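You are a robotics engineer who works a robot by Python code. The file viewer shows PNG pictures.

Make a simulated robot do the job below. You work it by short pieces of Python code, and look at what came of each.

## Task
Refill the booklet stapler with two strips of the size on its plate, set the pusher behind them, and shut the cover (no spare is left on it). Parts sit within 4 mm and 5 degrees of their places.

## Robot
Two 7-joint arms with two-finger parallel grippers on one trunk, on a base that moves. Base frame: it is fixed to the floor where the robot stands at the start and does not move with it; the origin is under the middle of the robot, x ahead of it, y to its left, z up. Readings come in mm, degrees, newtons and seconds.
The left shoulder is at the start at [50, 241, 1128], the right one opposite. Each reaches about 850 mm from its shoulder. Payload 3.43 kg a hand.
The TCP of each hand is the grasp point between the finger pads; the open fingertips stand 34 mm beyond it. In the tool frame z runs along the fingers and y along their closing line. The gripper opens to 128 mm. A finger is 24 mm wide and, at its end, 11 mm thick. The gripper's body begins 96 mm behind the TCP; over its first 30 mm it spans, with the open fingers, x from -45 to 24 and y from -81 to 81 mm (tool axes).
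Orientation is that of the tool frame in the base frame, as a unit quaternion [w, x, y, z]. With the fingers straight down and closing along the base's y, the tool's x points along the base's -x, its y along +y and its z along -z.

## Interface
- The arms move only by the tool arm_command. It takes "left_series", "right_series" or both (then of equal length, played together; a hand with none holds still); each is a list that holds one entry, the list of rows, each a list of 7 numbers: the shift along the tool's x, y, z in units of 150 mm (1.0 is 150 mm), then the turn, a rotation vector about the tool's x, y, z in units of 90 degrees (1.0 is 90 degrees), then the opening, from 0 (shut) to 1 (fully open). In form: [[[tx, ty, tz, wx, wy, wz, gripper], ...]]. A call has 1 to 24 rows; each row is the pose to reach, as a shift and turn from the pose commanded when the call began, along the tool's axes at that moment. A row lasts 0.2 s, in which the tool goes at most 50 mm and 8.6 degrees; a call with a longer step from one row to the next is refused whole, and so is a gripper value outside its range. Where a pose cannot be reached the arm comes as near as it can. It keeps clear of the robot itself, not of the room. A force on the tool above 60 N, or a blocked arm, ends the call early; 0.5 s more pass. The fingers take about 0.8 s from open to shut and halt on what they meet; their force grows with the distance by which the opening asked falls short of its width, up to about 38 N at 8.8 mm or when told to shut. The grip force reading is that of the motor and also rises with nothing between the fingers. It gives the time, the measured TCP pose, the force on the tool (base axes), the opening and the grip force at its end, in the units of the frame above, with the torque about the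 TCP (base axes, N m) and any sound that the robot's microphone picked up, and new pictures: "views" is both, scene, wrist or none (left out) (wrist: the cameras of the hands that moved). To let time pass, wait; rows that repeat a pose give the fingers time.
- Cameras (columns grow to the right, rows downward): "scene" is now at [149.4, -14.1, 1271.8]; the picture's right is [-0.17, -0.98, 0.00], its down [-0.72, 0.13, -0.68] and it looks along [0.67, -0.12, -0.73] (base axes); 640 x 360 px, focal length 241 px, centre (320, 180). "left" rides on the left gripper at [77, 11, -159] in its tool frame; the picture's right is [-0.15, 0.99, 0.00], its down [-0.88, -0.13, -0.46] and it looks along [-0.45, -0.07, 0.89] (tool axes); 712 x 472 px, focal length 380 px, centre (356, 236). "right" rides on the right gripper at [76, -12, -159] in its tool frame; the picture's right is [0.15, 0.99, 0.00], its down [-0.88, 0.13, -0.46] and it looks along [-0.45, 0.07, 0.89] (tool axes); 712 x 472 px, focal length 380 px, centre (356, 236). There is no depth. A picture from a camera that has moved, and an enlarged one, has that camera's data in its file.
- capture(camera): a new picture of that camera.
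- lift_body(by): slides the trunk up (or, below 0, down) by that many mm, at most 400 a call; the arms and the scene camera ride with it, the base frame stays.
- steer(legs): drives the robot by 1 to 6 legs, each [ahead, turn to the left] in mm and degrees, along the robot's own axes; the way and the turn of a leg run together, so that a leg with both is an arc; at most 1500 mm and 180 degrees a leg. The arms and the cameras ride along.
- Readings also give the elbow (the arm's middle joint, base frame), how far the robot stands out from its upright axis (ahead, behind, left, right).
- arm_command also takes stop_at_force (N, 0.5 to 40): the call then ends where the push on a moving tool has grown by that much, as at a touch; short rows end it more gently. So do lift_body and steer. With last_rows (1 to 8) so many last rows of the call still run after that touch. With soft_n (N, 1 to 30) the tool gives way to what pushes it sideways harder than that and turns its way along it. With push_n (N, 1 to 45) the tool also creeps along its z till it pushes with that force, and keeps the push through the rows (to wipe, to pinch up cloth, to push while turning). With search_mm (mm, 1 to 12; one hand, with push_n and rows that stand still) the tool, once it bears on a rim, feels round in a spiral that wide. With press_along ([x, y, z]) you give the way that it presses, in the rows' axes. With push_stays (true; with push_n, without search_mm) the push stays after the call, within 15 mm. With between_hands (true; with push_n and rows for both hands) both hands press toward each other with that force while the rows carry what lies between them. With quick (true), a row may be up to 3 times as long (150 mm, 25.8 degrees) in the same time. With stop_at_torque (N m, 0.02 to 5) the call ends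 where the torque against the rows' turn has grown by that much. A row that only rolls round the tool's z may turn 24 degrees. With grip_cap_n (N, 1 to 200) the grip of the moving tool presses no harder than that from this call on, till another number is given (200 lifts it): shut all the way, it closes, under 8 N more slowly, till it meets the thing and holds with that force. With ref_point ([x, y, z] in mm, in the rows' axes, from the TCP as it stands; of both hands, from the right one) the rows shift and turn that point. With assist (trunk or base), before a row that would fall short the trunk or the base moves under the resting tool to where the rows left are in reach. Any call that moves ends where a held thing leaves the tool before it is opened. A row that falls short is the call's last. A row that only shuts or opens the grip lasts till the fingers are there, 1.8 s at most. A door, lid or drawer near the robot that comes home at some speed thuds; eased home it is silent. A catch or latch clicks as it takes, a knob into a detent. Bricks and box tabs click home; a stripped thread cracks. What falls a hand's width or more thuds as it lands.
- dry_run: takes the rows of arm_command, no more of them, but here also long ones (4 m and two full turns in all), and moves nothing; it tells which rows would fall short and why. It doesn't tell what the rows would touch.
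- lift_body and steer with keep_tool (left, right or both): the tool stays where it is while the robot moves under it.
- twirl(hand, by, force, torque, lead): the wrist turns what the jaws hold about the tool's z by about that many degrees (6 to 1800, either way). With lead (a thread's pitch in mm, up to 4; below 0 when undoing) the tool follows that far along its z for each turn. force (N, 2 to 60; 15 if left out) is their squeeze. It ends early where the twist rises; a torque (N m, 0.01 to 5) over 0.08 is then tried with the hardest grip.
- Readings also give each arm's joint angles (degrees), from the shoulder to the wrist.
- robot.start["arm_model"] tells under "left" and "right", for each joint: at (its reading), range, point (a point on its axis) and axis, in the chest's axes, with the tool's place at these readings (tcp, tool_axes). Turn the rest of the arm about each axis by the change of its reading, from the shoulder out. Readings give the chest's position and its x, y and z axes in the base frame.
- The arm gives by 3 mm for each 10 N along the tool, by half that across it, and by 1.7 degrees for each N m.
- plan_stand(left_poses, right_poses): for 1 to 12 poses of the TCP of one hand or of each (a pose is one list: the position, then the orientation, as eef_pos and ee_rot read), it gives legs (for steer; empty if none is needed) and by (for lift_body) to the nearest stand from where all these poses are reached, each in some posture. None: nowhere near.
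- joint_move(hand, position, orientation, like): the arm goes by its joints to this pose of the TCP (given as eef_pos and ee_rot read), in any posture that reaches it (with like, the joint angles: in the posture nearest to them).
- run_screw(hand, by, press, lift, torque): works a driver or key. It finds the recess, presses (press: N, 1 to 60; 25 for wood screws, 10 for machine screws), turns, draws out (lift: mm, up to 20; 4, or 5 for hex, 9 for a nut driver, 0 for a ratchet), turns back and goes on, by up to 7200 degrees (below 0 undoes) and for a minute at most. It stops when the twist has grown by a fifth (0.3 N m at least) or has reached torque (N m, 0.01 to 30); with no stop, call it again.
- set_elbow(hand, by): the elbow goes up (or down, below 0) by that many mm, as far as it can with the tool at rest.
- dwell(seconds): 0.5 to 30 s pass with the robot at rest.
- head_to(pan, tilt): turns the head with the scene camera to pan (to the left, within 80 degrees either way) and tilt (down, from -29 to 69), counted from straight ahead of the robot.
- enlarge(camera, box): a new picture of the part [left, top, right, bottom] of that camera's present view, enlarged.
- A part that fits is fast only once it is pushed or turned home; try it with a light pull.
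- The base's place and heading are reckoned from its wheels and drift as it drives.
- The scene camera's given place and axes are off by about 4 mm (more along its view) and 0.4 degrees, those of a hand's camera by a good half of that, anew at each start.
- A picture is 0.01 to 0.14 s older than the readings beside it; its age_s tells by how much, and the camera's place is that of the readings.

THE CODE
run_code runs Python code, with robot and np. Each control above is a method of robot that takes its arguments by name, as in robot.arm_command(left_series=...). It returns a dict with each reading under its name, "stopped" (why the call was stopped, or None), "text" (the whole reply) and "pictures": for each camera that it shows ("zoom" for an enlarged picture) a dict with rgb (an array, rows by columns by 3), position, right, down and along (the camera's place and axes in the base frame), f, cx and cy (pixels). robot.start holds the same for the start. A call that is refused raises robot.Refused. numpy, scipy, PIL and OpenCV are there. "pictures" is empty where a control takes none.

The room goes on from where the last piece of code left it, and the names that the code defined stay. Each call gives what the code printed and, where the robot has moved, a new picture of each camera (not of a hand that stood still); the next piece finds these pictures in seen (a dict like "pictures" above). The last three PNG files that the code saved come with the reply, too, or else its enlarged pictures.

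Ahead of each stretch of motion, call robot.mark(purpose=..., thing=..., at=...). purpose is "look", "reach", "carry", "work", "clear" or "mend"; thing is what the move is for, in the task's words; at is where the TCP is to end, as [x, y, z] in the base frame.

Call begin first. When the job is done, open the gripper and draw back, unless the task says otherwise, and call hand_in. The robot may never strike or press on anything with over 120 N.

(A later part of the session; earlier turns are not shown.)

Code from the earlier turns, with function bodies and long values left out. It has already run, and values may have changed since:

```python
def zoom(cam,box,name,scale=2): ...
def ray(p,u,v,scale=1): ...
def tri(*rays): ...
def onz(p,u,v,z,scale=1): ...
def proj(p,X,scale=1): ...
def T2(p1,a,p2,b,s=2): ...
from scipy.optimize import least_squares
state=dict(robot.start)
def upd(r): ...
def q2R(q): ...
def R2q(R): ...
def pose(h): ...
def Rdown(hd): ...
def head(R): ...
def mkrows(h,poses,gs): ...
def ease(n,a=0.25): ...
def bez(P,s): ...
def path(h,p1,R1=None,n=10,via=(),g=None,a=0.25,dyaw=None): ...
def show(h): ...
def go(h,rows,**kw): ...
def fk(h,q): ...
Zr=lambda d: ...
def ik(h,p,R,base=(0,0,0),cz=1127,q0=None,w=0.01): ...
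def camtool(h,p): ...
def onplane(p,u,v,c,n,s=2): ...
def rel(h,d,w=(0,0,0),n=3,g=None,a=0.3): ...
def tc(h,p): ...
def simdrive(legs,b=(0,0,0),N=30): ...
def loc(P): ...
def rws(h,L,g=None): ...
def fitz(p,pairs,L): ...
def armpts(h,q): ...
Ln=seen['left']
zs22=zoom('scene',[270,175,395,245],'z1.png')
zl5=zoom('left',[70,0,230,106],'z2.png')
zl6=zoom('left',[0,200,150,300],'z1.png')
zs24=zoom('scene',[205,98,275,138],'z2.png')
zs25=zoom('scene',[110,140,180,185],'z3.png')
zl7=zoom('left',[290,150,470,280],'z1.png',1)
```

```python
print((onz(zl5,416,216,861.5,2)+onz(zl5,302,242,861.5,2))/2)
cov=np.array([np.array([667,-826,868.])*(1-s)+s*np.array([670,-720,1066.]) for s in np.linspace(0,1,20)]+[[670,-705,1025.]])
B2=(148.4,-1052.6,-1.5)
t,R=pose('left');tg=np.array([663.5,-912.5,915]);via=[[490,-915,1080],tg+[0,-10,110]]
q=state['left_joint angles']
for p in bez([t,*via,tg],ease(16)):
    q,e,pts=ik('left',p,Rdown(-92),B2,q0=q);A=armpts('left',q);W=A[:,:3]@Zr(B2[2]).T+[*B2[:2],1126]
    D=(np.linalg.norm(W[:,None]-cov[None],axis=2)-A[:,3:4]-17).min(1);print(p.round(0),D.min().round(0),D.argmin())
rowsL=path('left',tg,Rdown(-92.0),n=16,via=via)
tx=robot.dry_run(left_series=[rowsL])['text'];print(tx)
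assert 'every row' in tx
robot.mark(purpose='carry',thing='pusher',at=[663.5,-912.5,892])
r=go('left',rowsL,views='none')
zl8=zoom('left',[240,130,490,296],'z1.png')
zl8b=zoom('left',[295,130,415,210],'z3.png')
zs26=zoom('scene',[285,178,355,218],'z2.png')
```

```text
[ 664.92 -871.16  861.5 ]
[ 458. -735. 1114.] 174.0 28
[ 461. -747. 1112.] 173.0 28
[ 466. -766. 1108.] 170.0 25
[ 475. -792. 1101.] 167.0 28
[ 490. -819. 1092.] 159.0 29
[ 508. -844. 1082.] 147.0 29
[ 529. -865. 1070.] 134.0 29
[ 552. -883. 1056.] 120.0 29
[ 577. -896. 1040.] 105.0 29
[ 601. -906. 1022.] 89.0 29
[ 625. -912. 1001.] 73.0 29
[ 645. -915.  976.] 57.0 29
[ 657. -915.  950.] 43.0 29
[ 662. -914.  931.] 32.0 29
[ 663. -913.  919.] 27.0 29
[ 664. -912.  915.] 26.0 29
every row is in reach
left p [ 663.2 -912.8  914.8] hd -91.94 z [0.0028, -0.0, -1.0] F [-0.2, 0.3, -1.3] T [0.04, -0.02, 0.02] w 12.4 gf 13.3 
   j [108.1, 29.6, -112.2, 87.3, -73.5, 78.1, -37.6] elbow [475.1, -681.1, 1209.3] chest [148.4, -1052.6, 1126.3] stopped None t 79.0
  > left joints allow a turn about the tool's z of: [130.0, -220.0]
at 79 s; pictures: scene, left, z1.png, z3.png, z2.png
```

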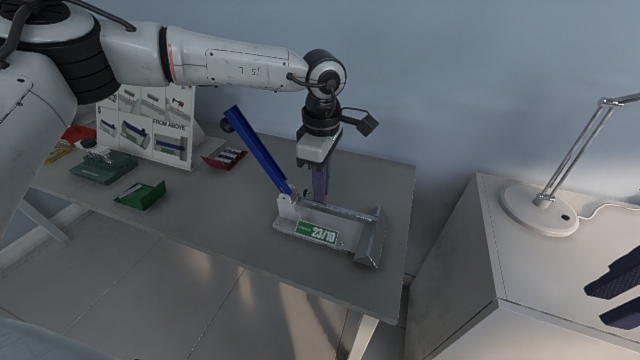

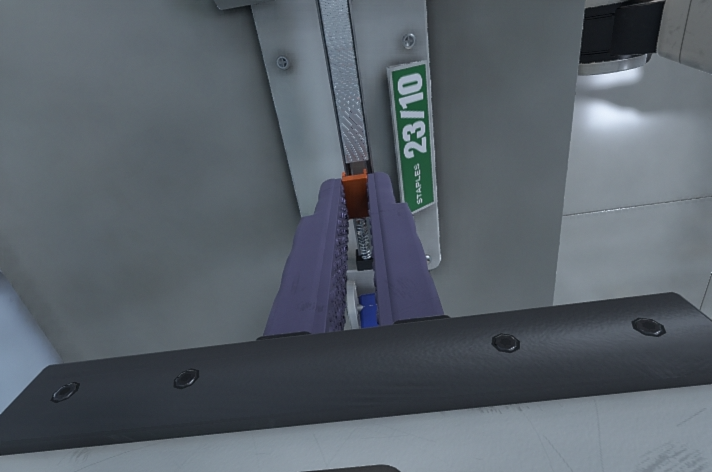

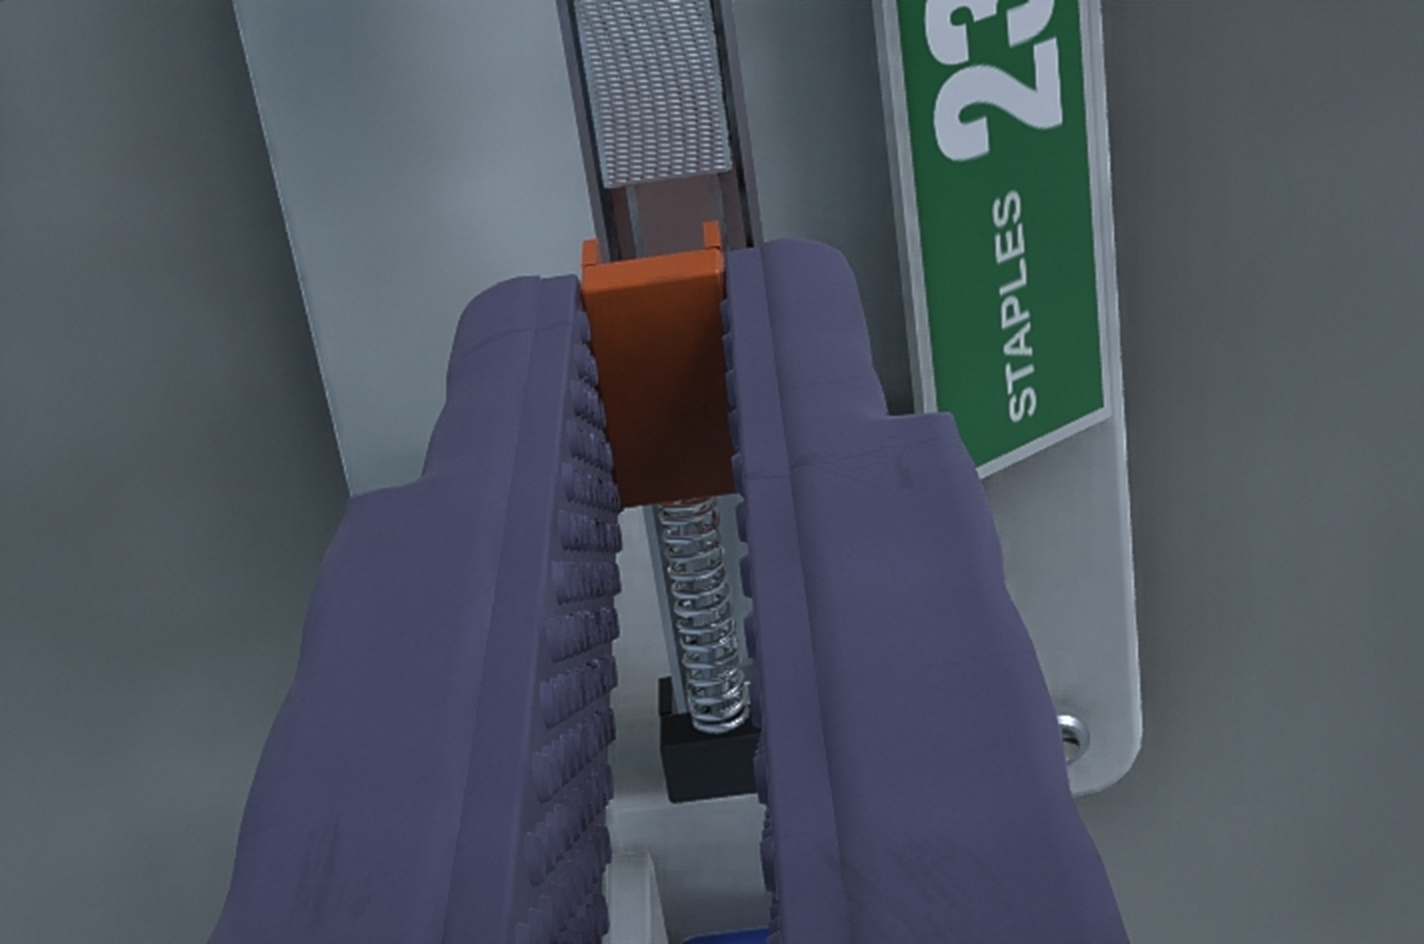

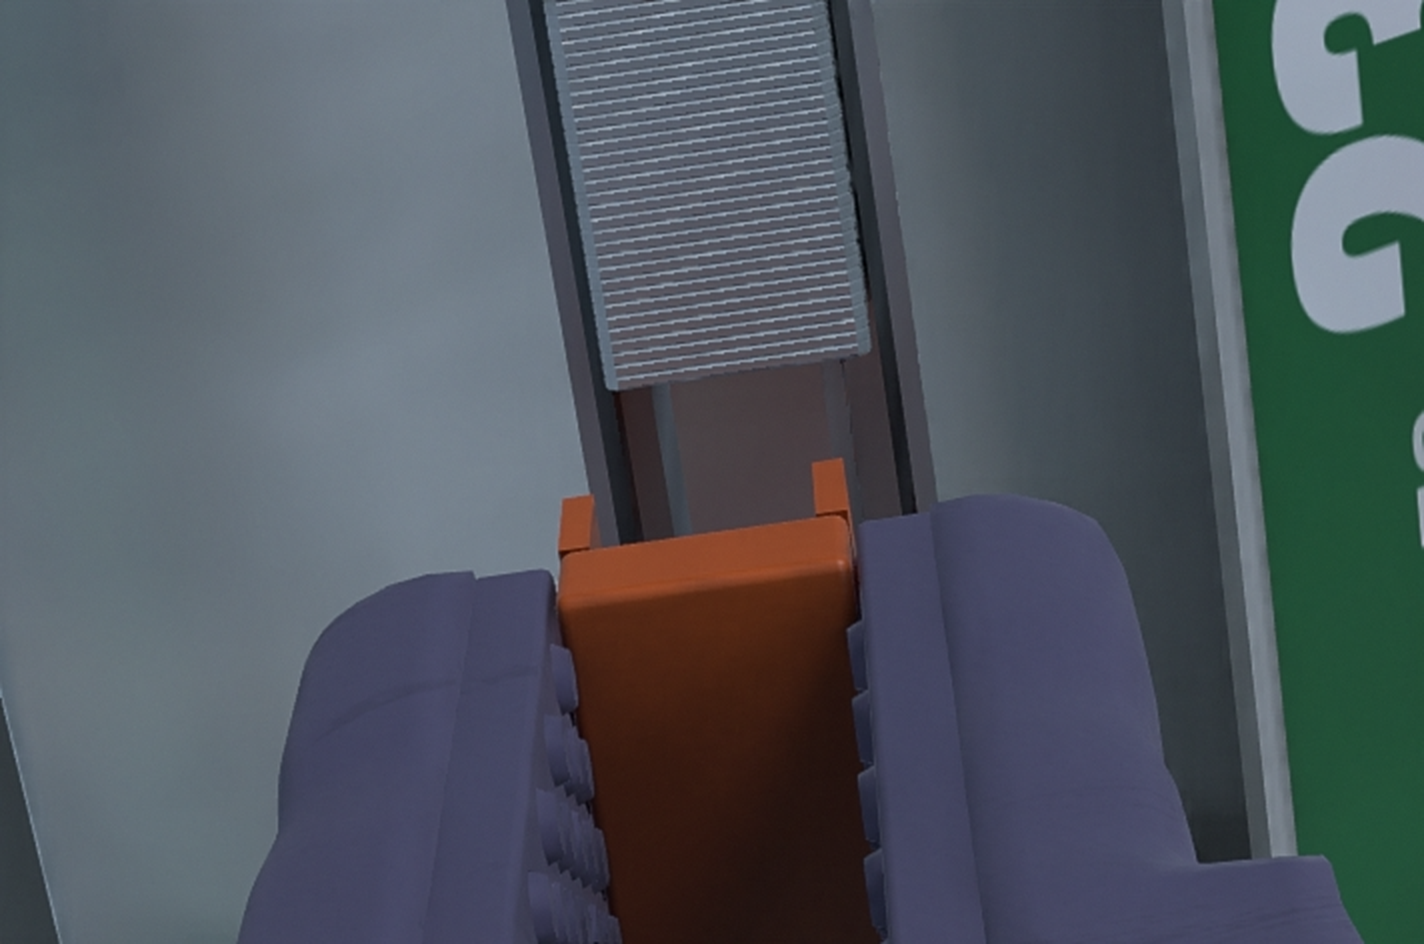

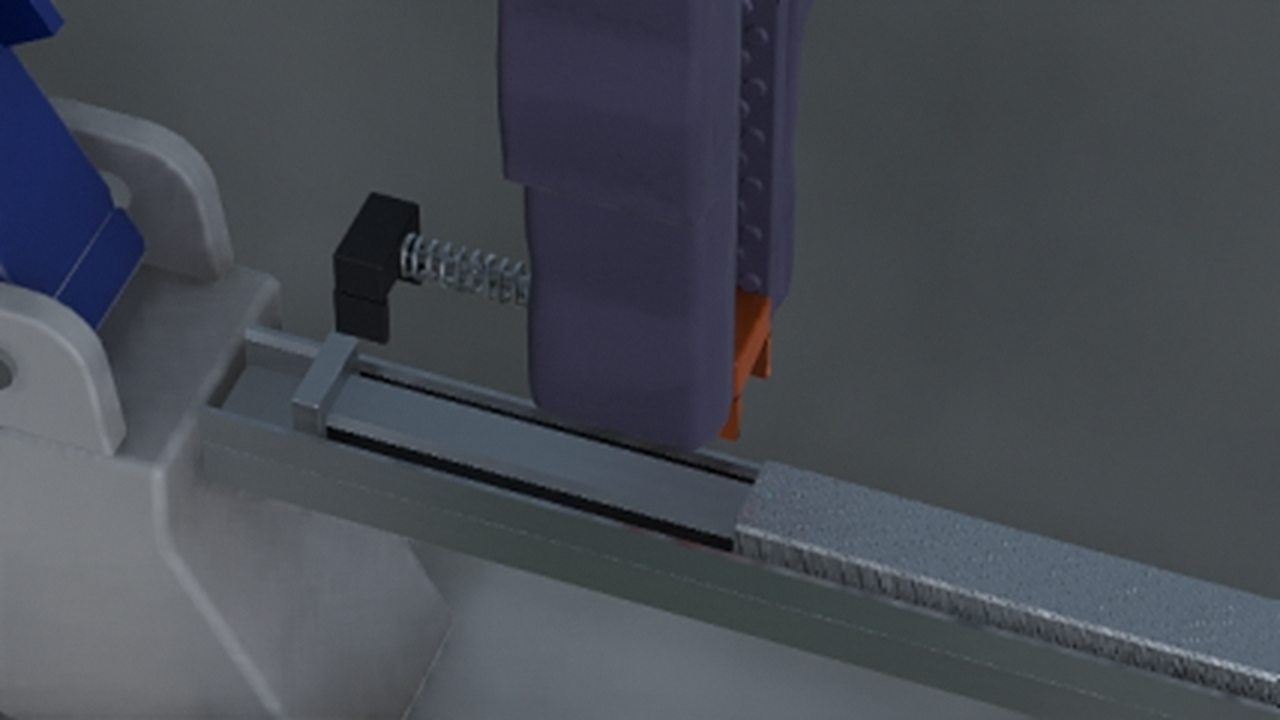

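```python
a1=T2(zl8b,(843,458),zs26,(736,441));a2=T2(zl8b,(563,498),zs26,(771,375));b1=T2(zl8b,(871,353),zs26,(736,527));b2=T2(zl8b,(607,391),zs26,(767,462))
print(a1,a2,b1,b2);dd=(b1[0]+b2[0]-a1[0]-a2[0])/2;print(dd)
zl8c=zoom('left',[305,210,425,290],'z1.png')
zl8d=zoom('left',[280,0,400,80],'z2.png')
p=tc('left',zl8b);q=tc('left',zl8);zb=41.3;zs_=zb-dd[2];zw=zs_+4.4
print('pusher legs',onz(p,563,498,zb,2),onz(p,843,458,zb,2),'top',onz(p,559,607,zb-13.6,2),onz(p,850,564,zb-13.6,2))
print('black leg',onz(q,658,680,zb,2),'top',onz(q,661,737,zb-13.6,2),onz(q,669,803,zb-13.6,2))
print('strip',onz(p,607,391,zs_,2),onz(p,871,353,zs_,2))
print('walls',onz(p,505,0,zw,2),onz(p,588,490,zw,2),onz(p,873,0,zw,2),onz(p,939,500,zw,2),onz(q,643,510,zw,2),onz(q,671,675,zw,2))
n0=(b1[0]+b2[0])/2;hd=-92.0;ax=np.array([np.cos(np.radians(hd)),np.sin(np.radians(hd)),0]);nn=np.array([-ax[1],ax[0],0])
nr=onz(zs26,736,527,n0[2],2);off=dd@nn
print('scene: front leg',loc(onplane(zs26,736,441,nr+nn*off,nn)),'rear leg',loc(onplane(zs26,337,331,nr+nn*off,nn)),'stop',loc(onplane(zs26,318,407,nr-nn*0.3,nn)))
```

```text
(array([ 655.4 , -924.65,  876.02]), array([2.4, 2.4])) (array([ 668.45, -925.07,  875.24]), array([2.2, 2.2])) (array([ 653.57, -925.41,  862.21]), array([2.3, 2.3])) (array([ 666.61, -925.52,  860.93]), array([2.3, 2.3]))
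[ -1.84  -0.6  -14.06]
pusher legs [15.03 -5.39 41.3 ] [15.02  7.71 41.3 ] top [14.39 -5.23 27.7 ] [14.47  7.62 27.7 ]
black leg [-33.98  -5.42  41.3 ] top [-33.    -4.94  27.7 ] [-40.88  -5.28  27.7 ]
strip [15.72 -3.56 55.36] [15.71  9.51 55.36]
walls [34.19 -5.67 59.76] [ 9.54 -5.63 59.76] [31.6  11.84 59.76] [ 6.42 11.87 59.76] [-22.45  -5.43  59.76] [-43.76  -5.38  59.76]
scene: front leg [ 0.36 -1.81 18.09] rear leg [-53.73  -1.81  18.27] stop [-57.97  -0.3    1.03]
at 79 s; pictures: z1.png, z2.png
```

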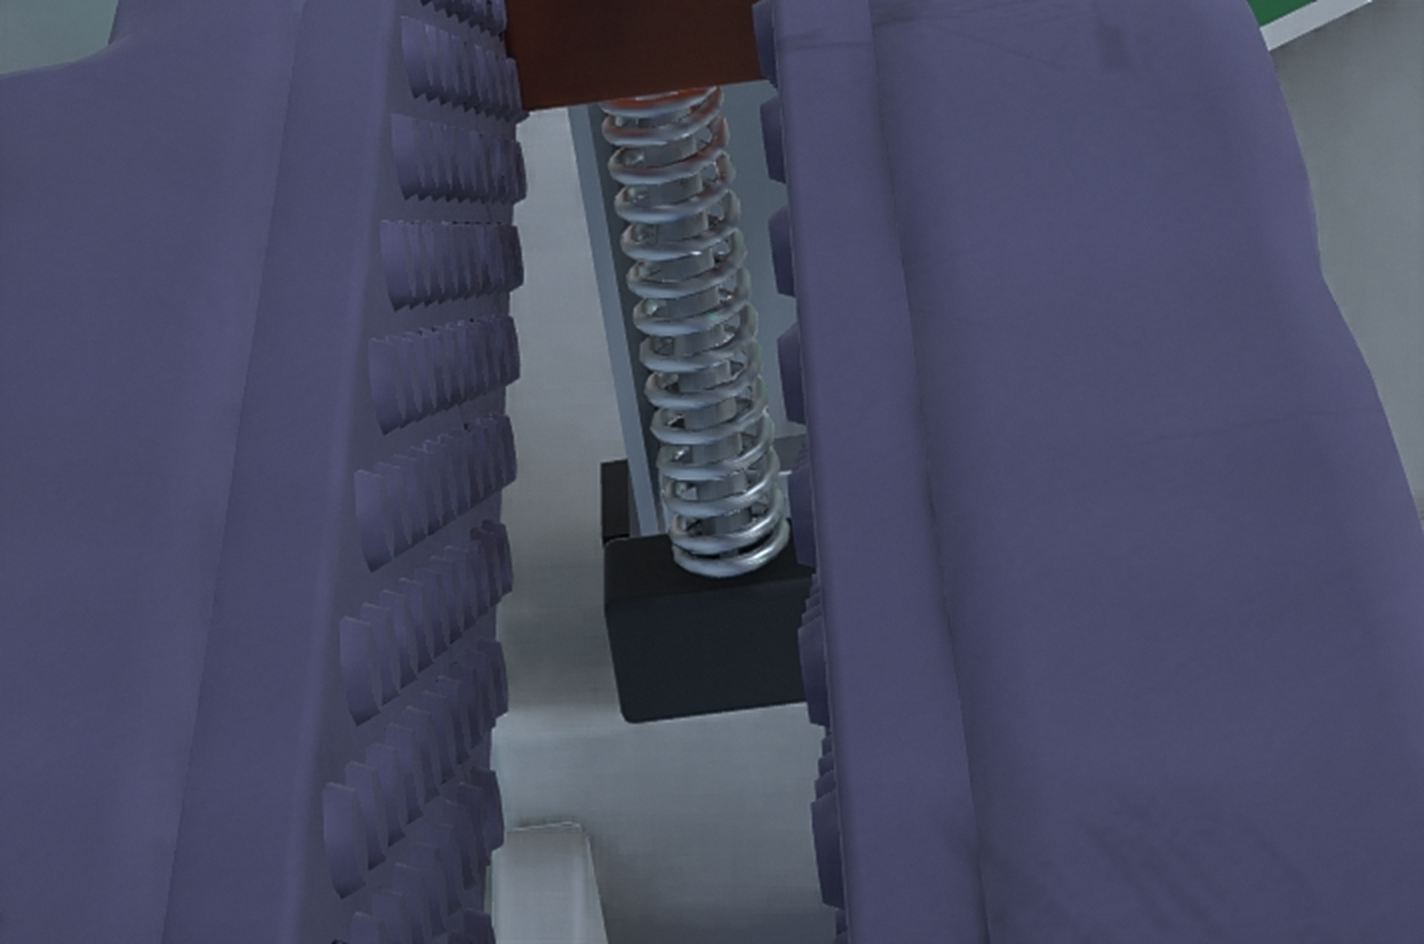

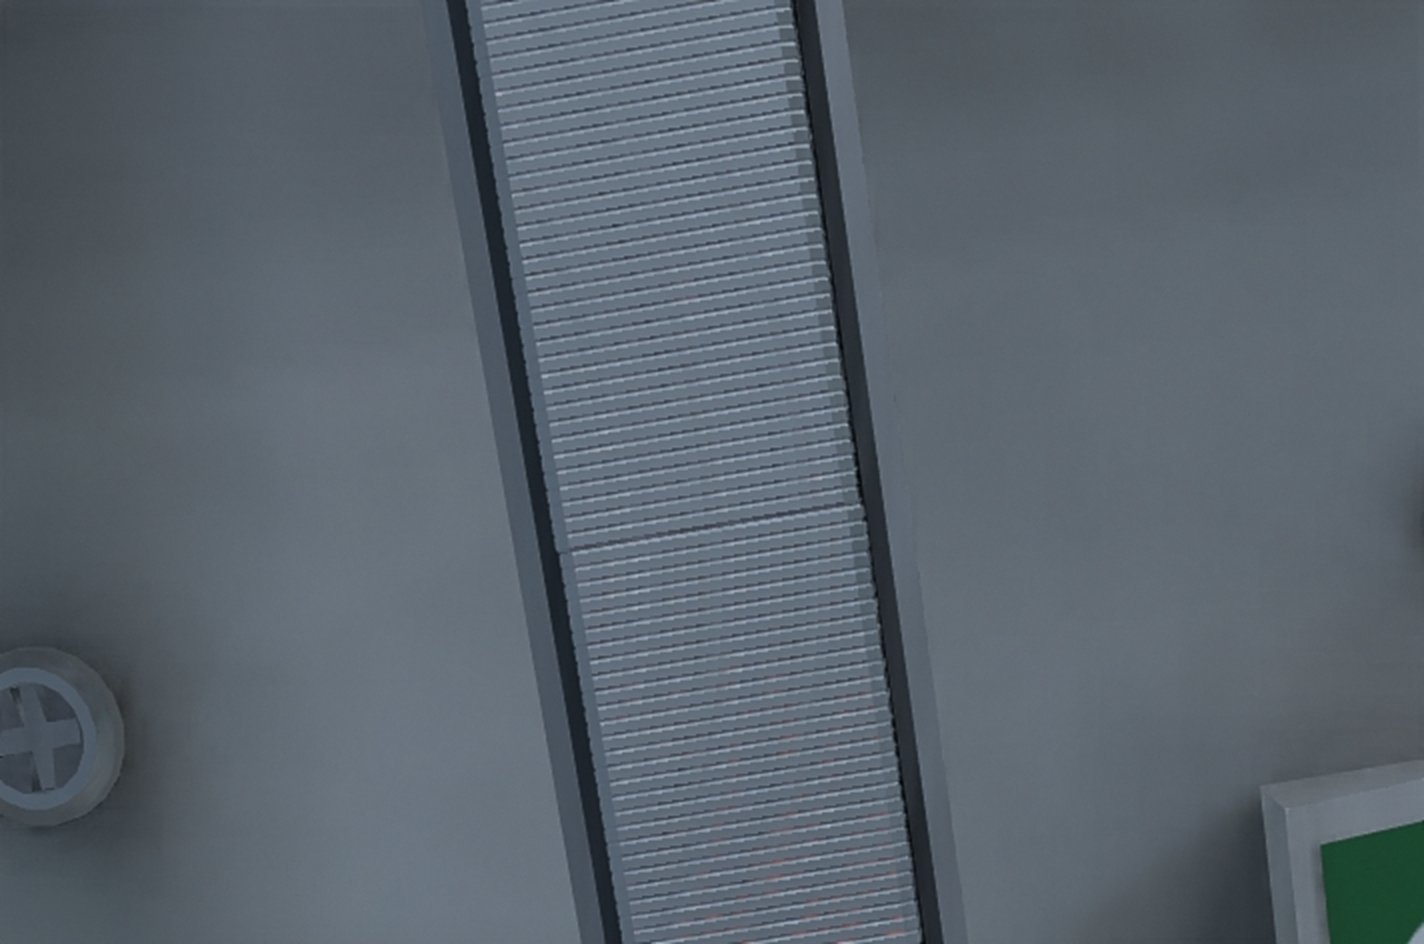

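```python
off=1.85
print('scene: front leg',loc(onplane(zs26,738,441,nr+nn*off,nn)),'rear leg',loc(onplane(zs26,337,331,nr+nn*off,nn)))
w=-0.2;dx=-0.9;dy=2.0
r=go('left',rws('left',[(dx*.5,dy*.5,2,0,0,w),(dx,dy,5.5,0,0,w),(dx,dy,9.5,0,0,w),(dx,dy,12,0,0,w)]),views='none',stop_at_force=2.5)
zl9c=zoom('left',[305,210,425,290],'z1.png')
zl9b=zoom('left',[295,130,415,210],'z3.png')
zs27=zoom('scene',[285,178,355,218],'z2.png')
```

```text
scene: front leg [-0.61  1.85 14.01] rear leg [-55.53   1.85  14.09]
left p [ 662.1 -910.5  903. ] hd -91.62 z [0.0028, -0.0, -1.0] F [0.1, -0.1, -0.5] T [0.0, 0.01, 0.02] w 12.4 gf 13.6 
   j [107.1, 29.9, -112.7, 88.0, -74.4, 76.9, -36.6] elbow [477.8, -683.0, 1200.7] chest [148.4, -1052.5, 1126.3] stopped None t 80.1
  > left joints allow a turn about the tool's z of: [130.0, -220.0]
at 80 s; pictures: scene, left, z1.png, z3.png, z2.png
```

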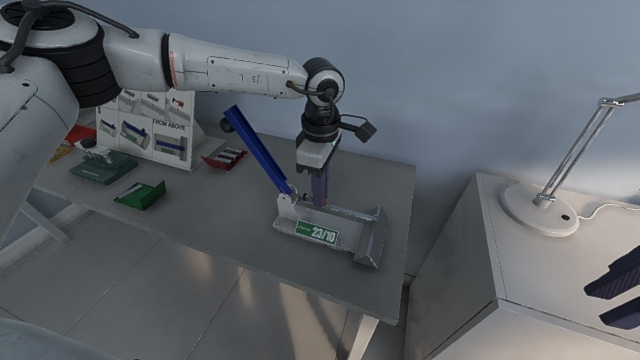

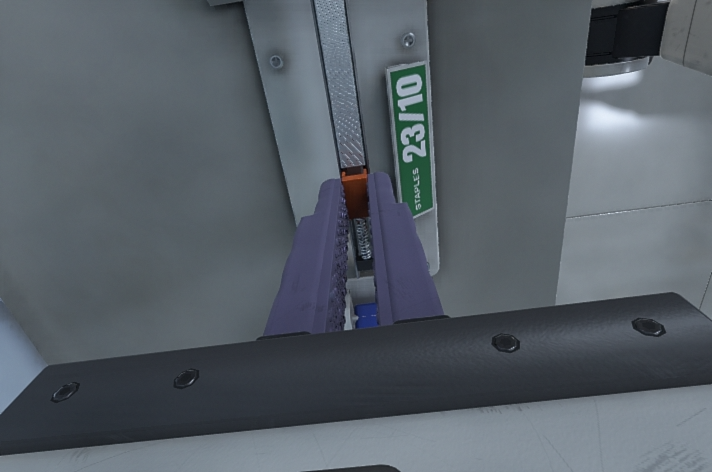

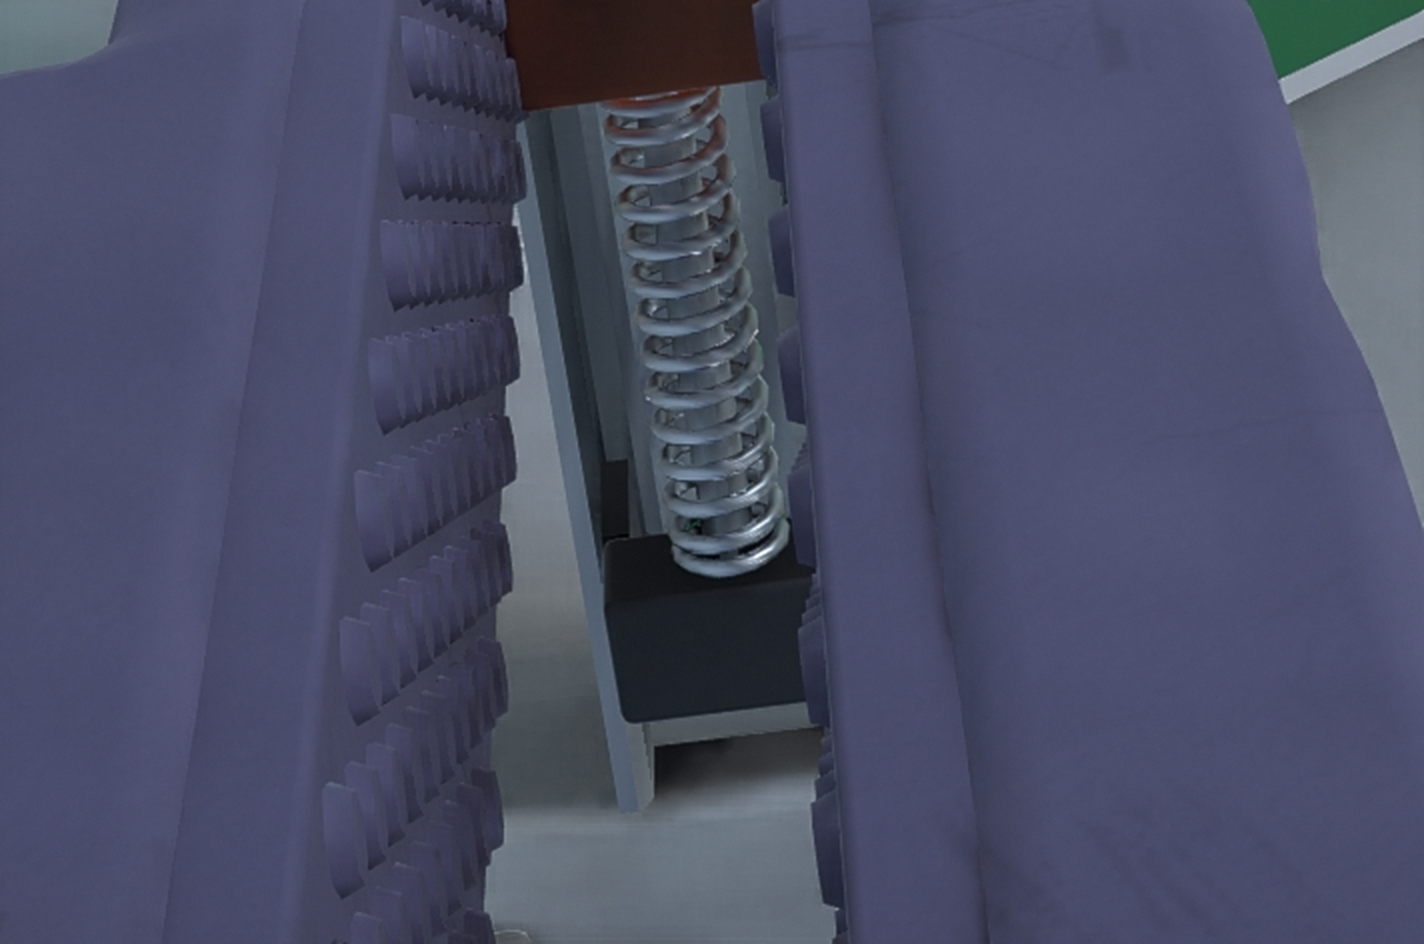

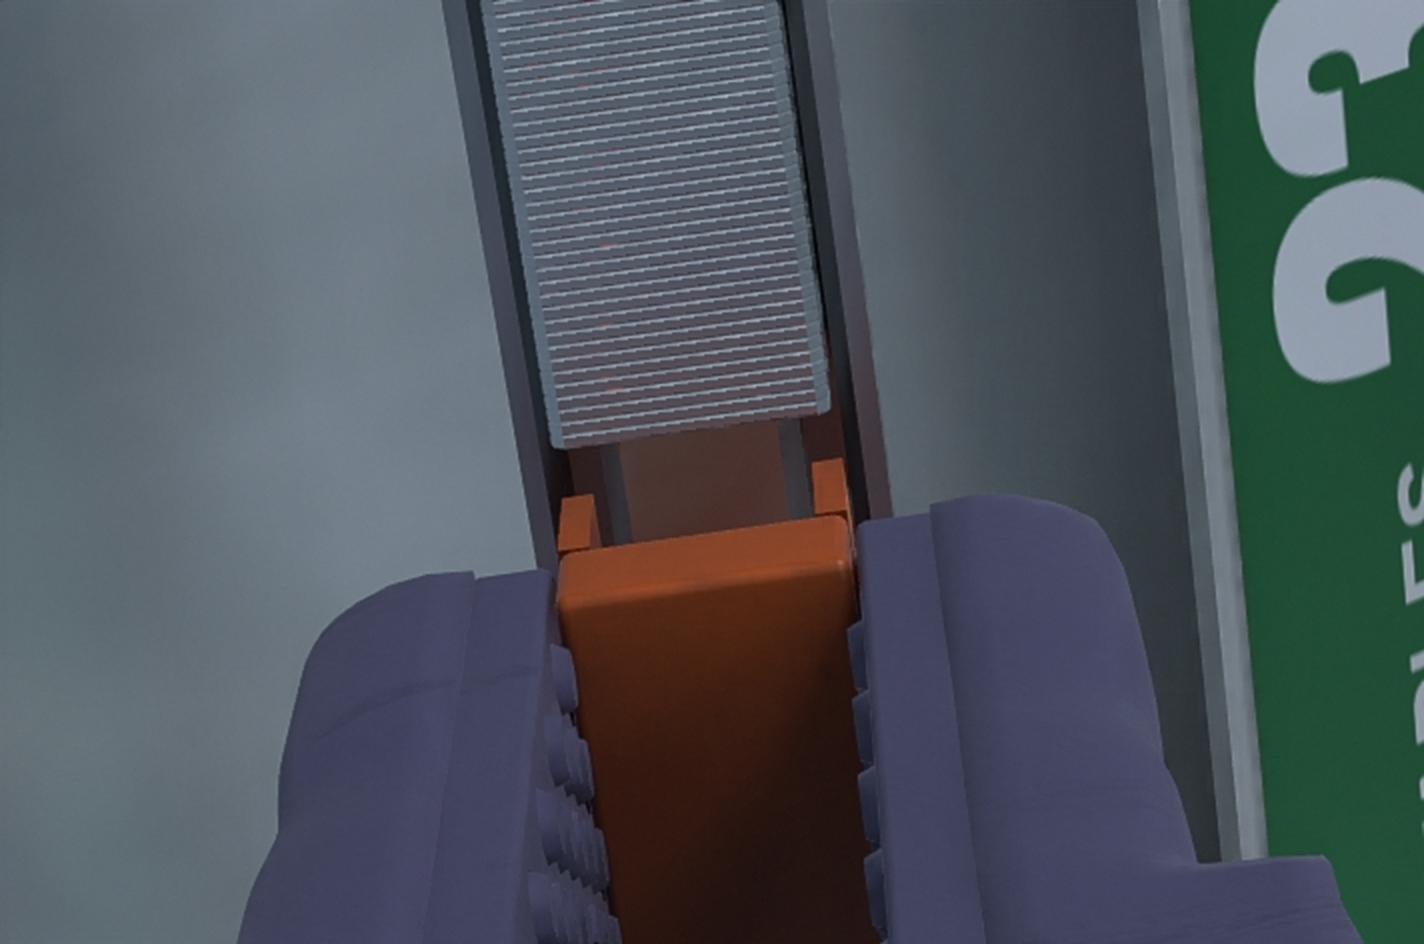

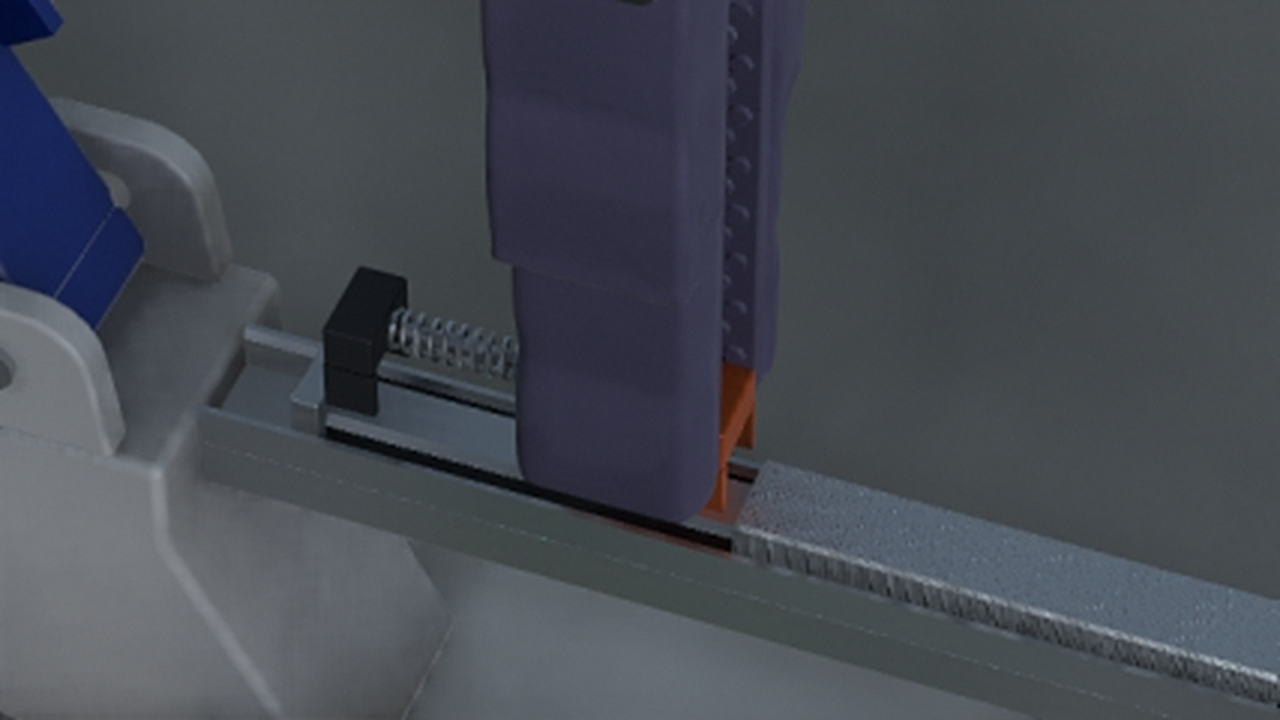

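```python
p=tc('left',zl9b);q=tc('left',zl9c);zs_=43.3;zw=47.7
print('strip',onz(p,551,449,zs_,2),onz(p,831,411,zs_,2))
W=[onz(p,440,0,zw,2),onz(p,538,568,zw,2),onz(p,827,0,zw,2),onz(p,894,515,zw,2),onz(q,520,200,zw,2),onz(q,620,810,zw,2)];print(W)
print('leg',onz(q,600,464,41.3,2))
print('scene: front leg',loc(onplane(zs27,722,512,nr,nn)),'rear leg',loc(onplane(zs27,326,404,nr,nn)))
cy=(W[1][1]+W[3][1])/2-1.16;print(cy)
assert abs(cy)<0.5
dx=0.4;dy=cy
r=go('left',rws('left',[(dx,dy,1.5),(dx,dy,4),(dx,dy,6.5),(dx,dy,8.5),(dx,dy,10.2),(dx,dy,11.4)]),views='none',stop_at_force=2.5)
zl10c=zoom('left',[305,210,425,290],'z1.png',1)
zl10b=zoom('left',[295,130,415,210],'z3.png',1)
zs28=zoom('scene',[285,178,355,218],'z2.png')
```

```text
strip [16.82 -5.73 43.3 ] [16.71  7.42 43.3 ]
[array([36.99, -7.65, 47.7 ]), array([ 9.77, -7.69, 47.7 ]), array([34.41,  9.75, 47.7 ]), array([ 9.89,  9.62, 47.7 ]), array([-21.4 ,  -7.71,  47.7 ]), array([-59.12,  -8.05,  47.7 ])]
leg [-33.81  -5.39  41.3 ]
scene: front leg [-1.9   0.    2.17] rear leg [-56.88   0.     1.76]
-0.1938148455112223
left p [ 663.  -911.5  892.9] hd -91.78 z [0.0057, -0.0001, -1.0] F [1.4, -0.4, 0.1] T [0.02, -0.03, -0.07] w 12.4 gf 13.3 
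   j [107.0, 29.5, -114.5, 88.3, -74.5, 74.9, -36.5] elbow [476.6, -684.6, 1199.5] chest [148.5, -1052.6, 1126.0] stopped None t 81.6
  > left joints allow a turn about the tool's z of: [130.0, -220.0]
at 82 s; pictures: scene, left, z1.png, z3.png, z2.png
```

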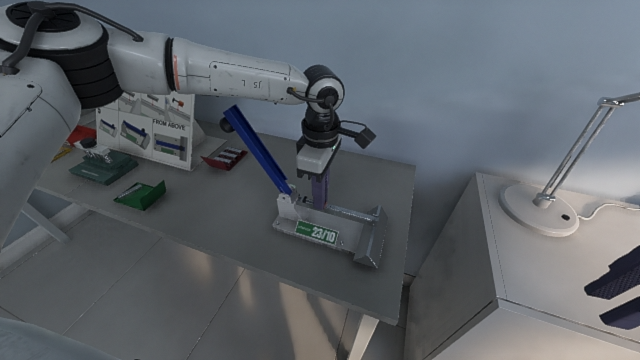

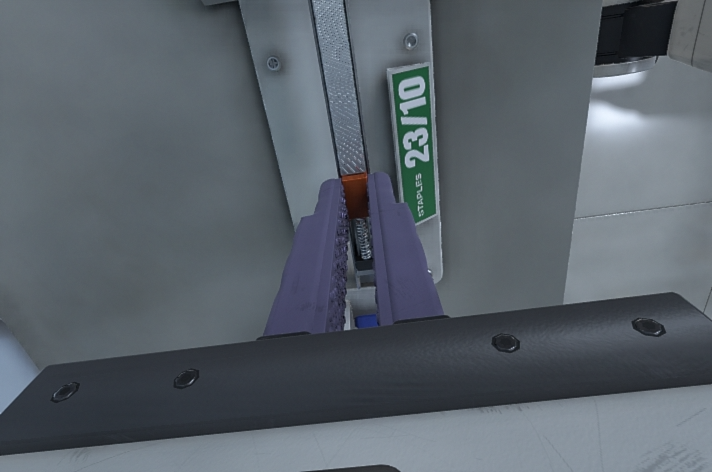

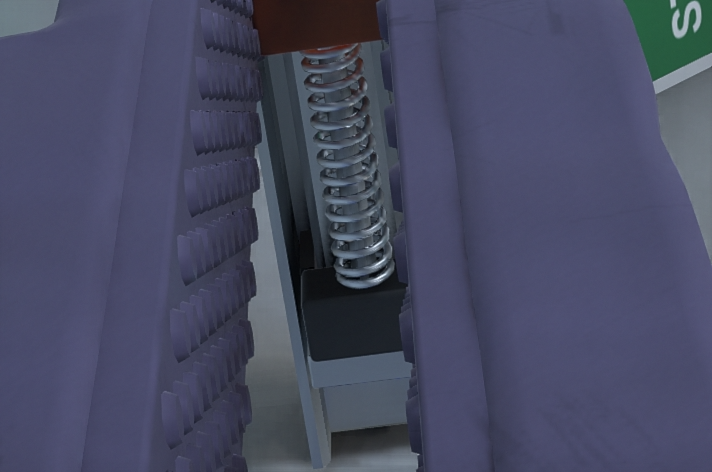

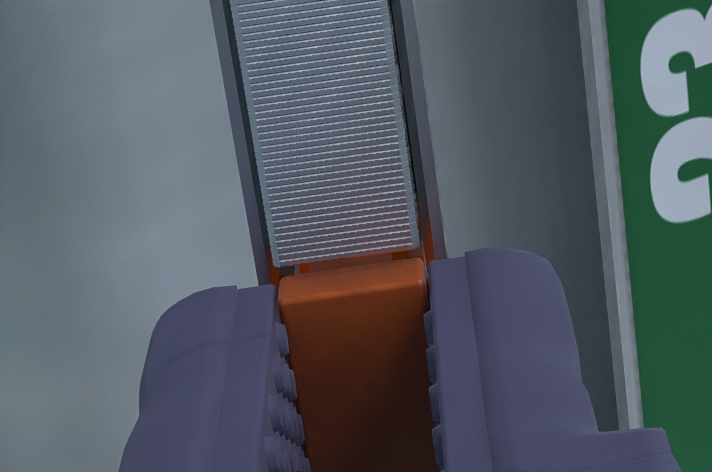

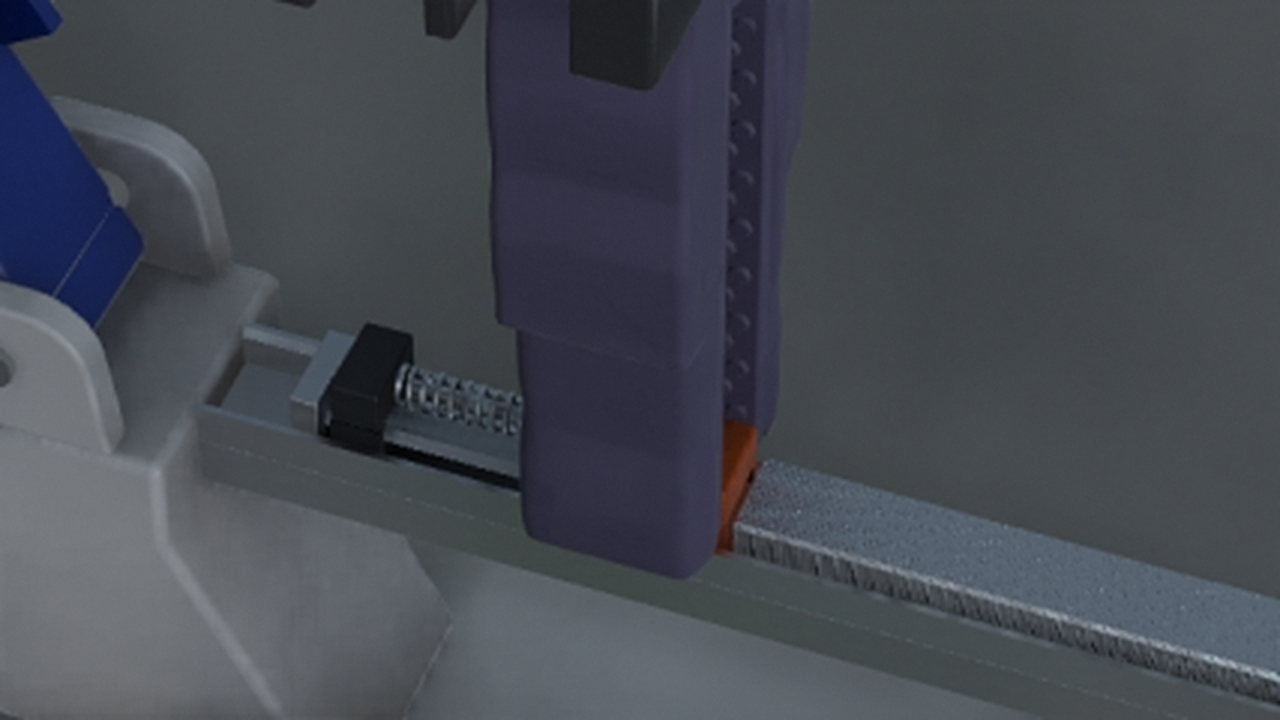

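```python
r=go('left',rws('left',[(0.2,-0.3,0.7),(0.3,-0.3,1.3)]),views='none',stop_at_force=2.5)
t,R=pose('left')
robot.mark(purpose='clear',thing='pusher',at=(t+[0,0,40]).tolist())
r=go('left',rws('left',[(0,0,0)],g=24/128),views='none',grip_cap_n=200)
zl11=zoom('left',[240,140,480,300],'z1.png')
zs29=zoom('scene',[285,178,355,218],'z2.png')
```

```text
left p [ 662.7 -911.4  891.9] hd -91.62 z [0.0028, -0.0, -1.0] F [1.0, 0.8, 0.5] T [0.02, -0.02, -0.06] w 12.4 gf 13.9 
   j [106.8, 29.5, -114.5, 88.1, -74.6, 74.8, -36.7] elbow [476.2, -684.5, 1199.4] chest [148.4, -1052.5, 1126.0] stopped None t 82.2
  > left joints allow a turn about the tool's z of: [130.0, -220.0]
left p [ 662.5 -911.5  891.8] hd -91.62 z [0.0043, 0.0014, -1.0] F [-0.8, 0.7, 0.7] T [0.01, 0.01, -0.03] w 23.8 gf 0.0 
   j [106.8, 29.5, -114.5, 88.1, -74.6, 74.8, -36.7] elbow [480.1, -683.7, 1200.8] chest [148.4, -1052.6, 1126.0] stopped None t 83.0
  > left joints allow a turn about the tool's z of: [130.0, -220.0]
at 83 s; pictures: scene, left, z1.png, z2.png
```

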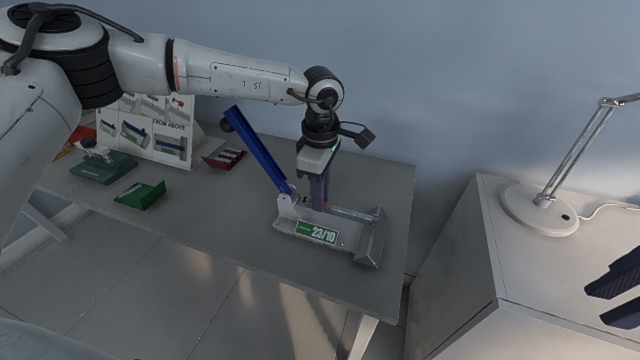

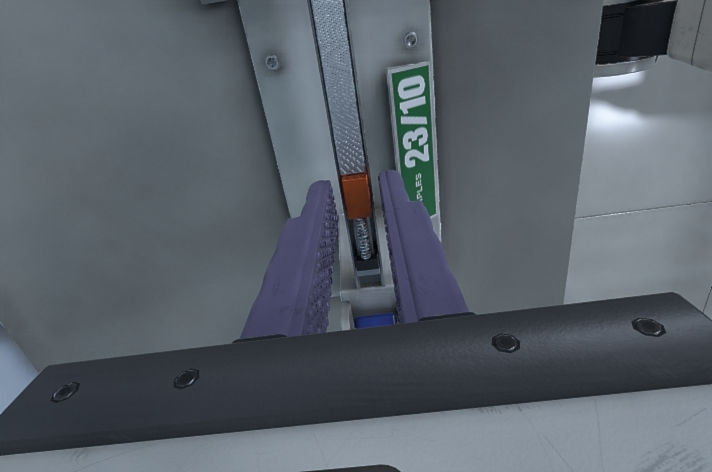

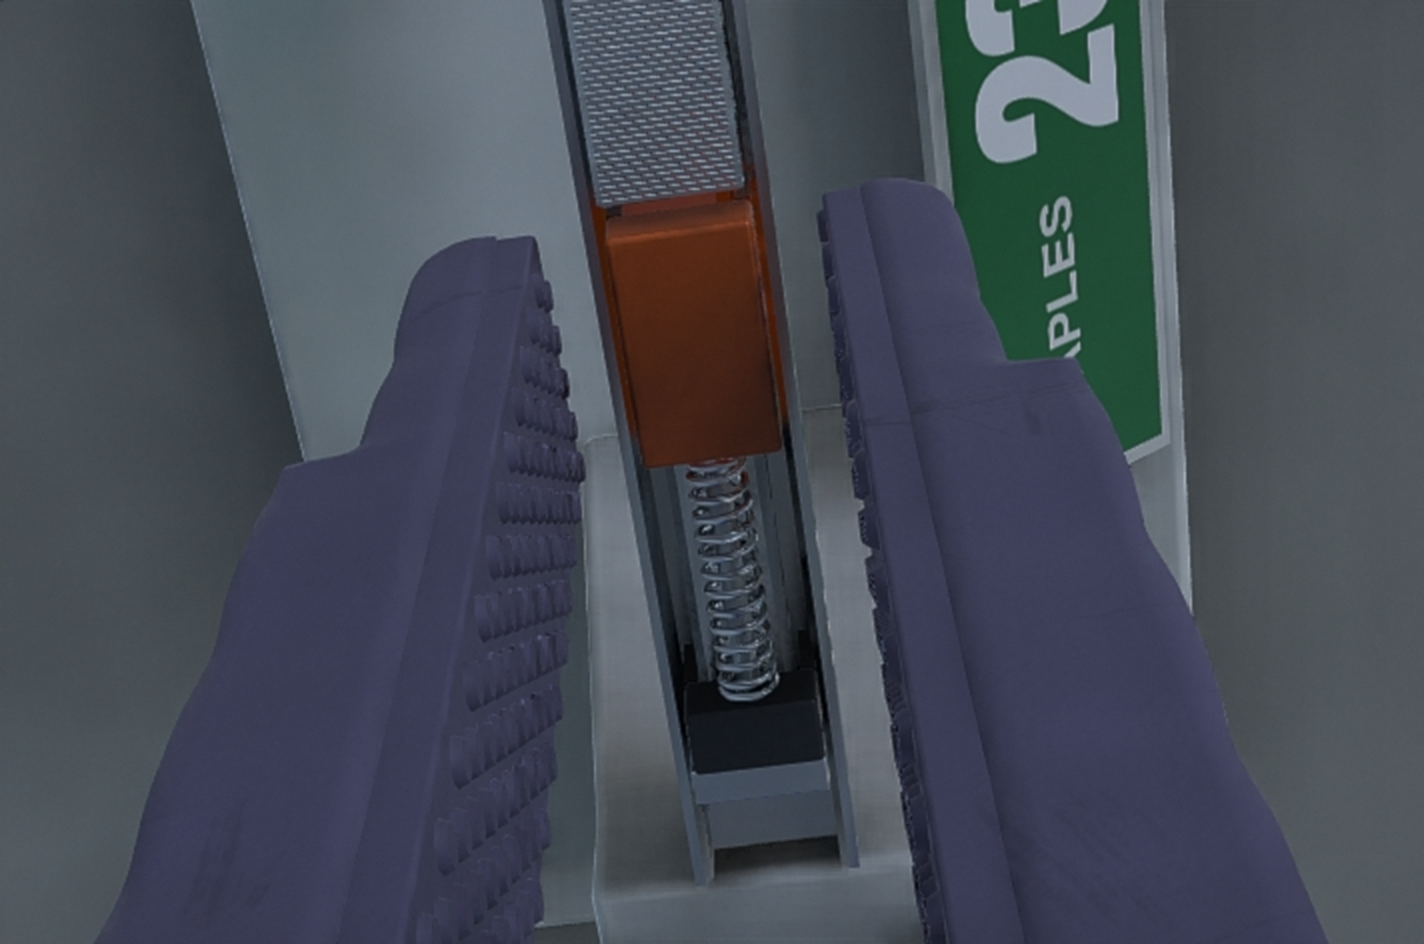

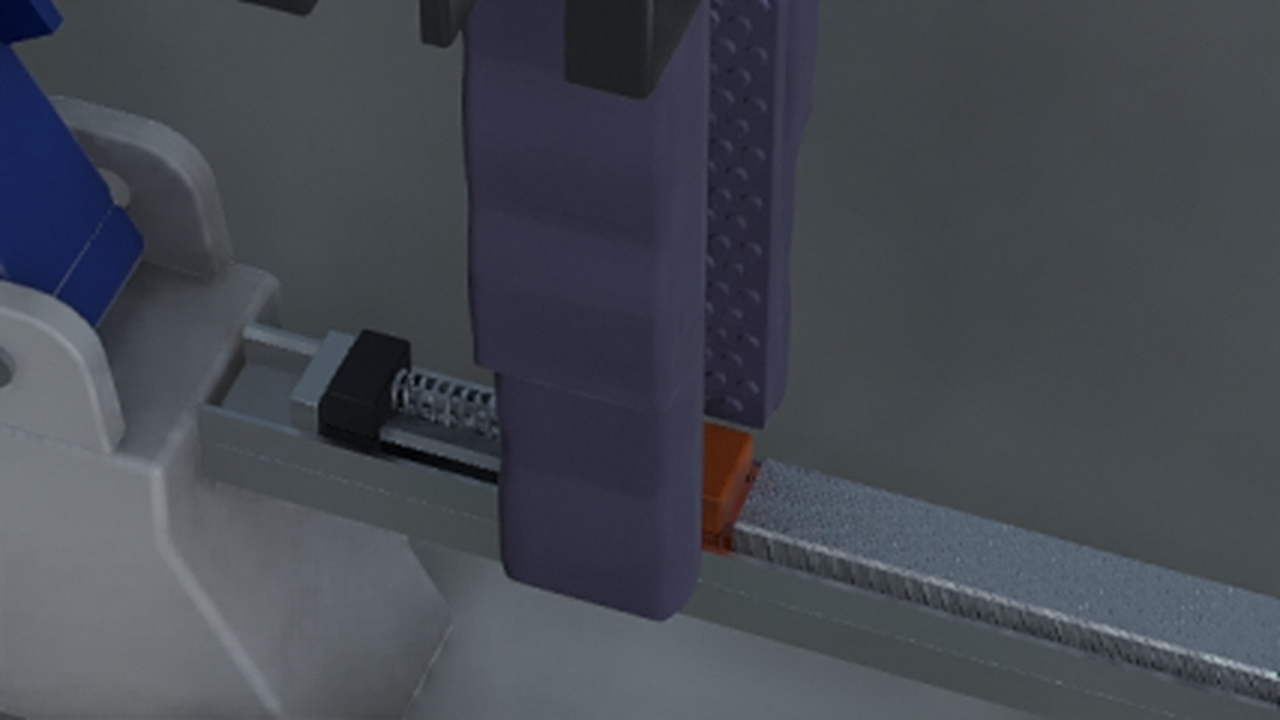

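```python
hd=-91.85;ax=np.array([np.cos(np.radians(hd)),np.sin(np.radians(hd)),0]);nn=np.array([-ax[1],ax[0],0]);up=np.array([0,0,1.])
t,R=pose('left')
print('pad corner',onz(tc('left',zl9b),553,570,34,2))
O=np.array([662.6,-911.5,860.3])+ax*14.6   # strip rear, top, centre
nr=onz(zs22,566,332,861.5,2);cs=nr+nn*6.4
f=lambda P:O+(P-cs)
H=f(onplane(zs22,141,238,cs-nn*21.5,nn))+nn*21.5;print('hinge',H)
ct=f(onplane(zs24,569,104,cs+nn*13.2,nn));cb=f(onplane(zs22,183,47,cs+nn*13.2,nn));dv=ct-cb;ang0=np.degrees(np.arctan2(dv[2],dv@ax));print('cover',ct,cb,ang0)
def dirs(a): a=np.radians(a);return ax*np.cos(a)+up*np.sin(a),-ax*np.sin(a)+up*np.cos(a)
u,v=dirs(ang0);print('skirt corner in cover axes',(ct-H)@u,(ct-H)@v)
def circres(x,pts,p):
    c=H+u*x[0]+v*x[1]-O+cs;th=np.linspace(0,2*np.pi,720);C=np.array([proj(p,c+x[2]*(np.cos(a)*u+np.sin(a)*nn),2) for a in th])
    return [np.linalg.norm(C-q,axis=1).min() for q in np.array(pts)]
inner=[(372,333),(338,358),(322,420),(338,490),(385,565),(440,603),(490,612),(550,584)]
outer=[(305,365),(275,410),(268,455),(285,525),(330,592),(385,627),(440,636)]
for pts in (inner,outer):
    s_=least_squares(lambda x:circres(x,pts,zs24),[198,25,18],diff_step=1e-2);print(s_.x,np.round(s_.fun,1))
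```

```text
pad corner [14.04 -5.77 34.  ]
hinge [ 665.27 -828.86  870.27]
cover [ 681.7  -728.91 1069.72] [ 678.58 -825.74  898.34] 119.48041312719931
skirt corner in cover axes 223.05271893170124 -10.73267412412689
[195.98  25.33  16.77] [0.3 2.8 0.5 2.7 1.  2.1 1.  1.1]
[195.84  35.56  16.9 ] [3.2 0.4 0.1 0.6 2.1 0.6 1.1]
at 83 s; pictures: none, as the robot has not moved
```

```python
def knob(a): u,v=dirs(a);return H+196*u+30.5*v
K0=knob(ang0);print(K0)
t,R=pose('left');tg=K0+[0,0,18]
rows=path('left',tg,Rdown(hd),n=14,via=[t+[0,0,150]],g=62/128)
for i,x in enumerate(rows): x[6]=min(62,24+38*(i+1)/5)/128
print(robot.dry_run(left_series=[rows])['text'])
tx=robot.dry_run(left_series=[mkrows('left',[(t+[0,30,110],Rdown(hd))]+[(knob(a)+[0,0,18],Rdown(hd)) for a in np.linspace(ang0,0,13)],[.3]*14)])['text'];print(tx)
assert 'every row' in tx
robot.mark(purpose='reach',thing="stapler's cover",at=tg.tolist())
r=go('left',rows,views='none')
zl12=zoom('left',[220,100,490,280],'z1.png')
zs30=zoom('scene',[190,80,300,142],'z2.png')
zs31=zoom('scene',[280,178,390,240],'z3.png')
```

```text
[ 669.24 -705.91 1025.88]
every row is in reach
every row is in reach
left p [ 671.  -704.7 1042.9] hd -92.11 z [-0.0071, -0.0013, -1.0] F [0.5, 0.8, -0.8] T [0.01, 0.0, -0.01] w 61.8 gf 0.0 
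   j [122.0, 50.1, -112.3, 77.1, -71.1, 97.7, -66.2] elbow [396.7, -595.2, 1235.9] chest [148.3, -1052.6, 1125.8] stopped None t 86.3
  > left joints allow a turn about the tool's z of: [100.0, -240.0]
at 86 s; pictures: scene, left, z1.png, z2.png, z3.png
```

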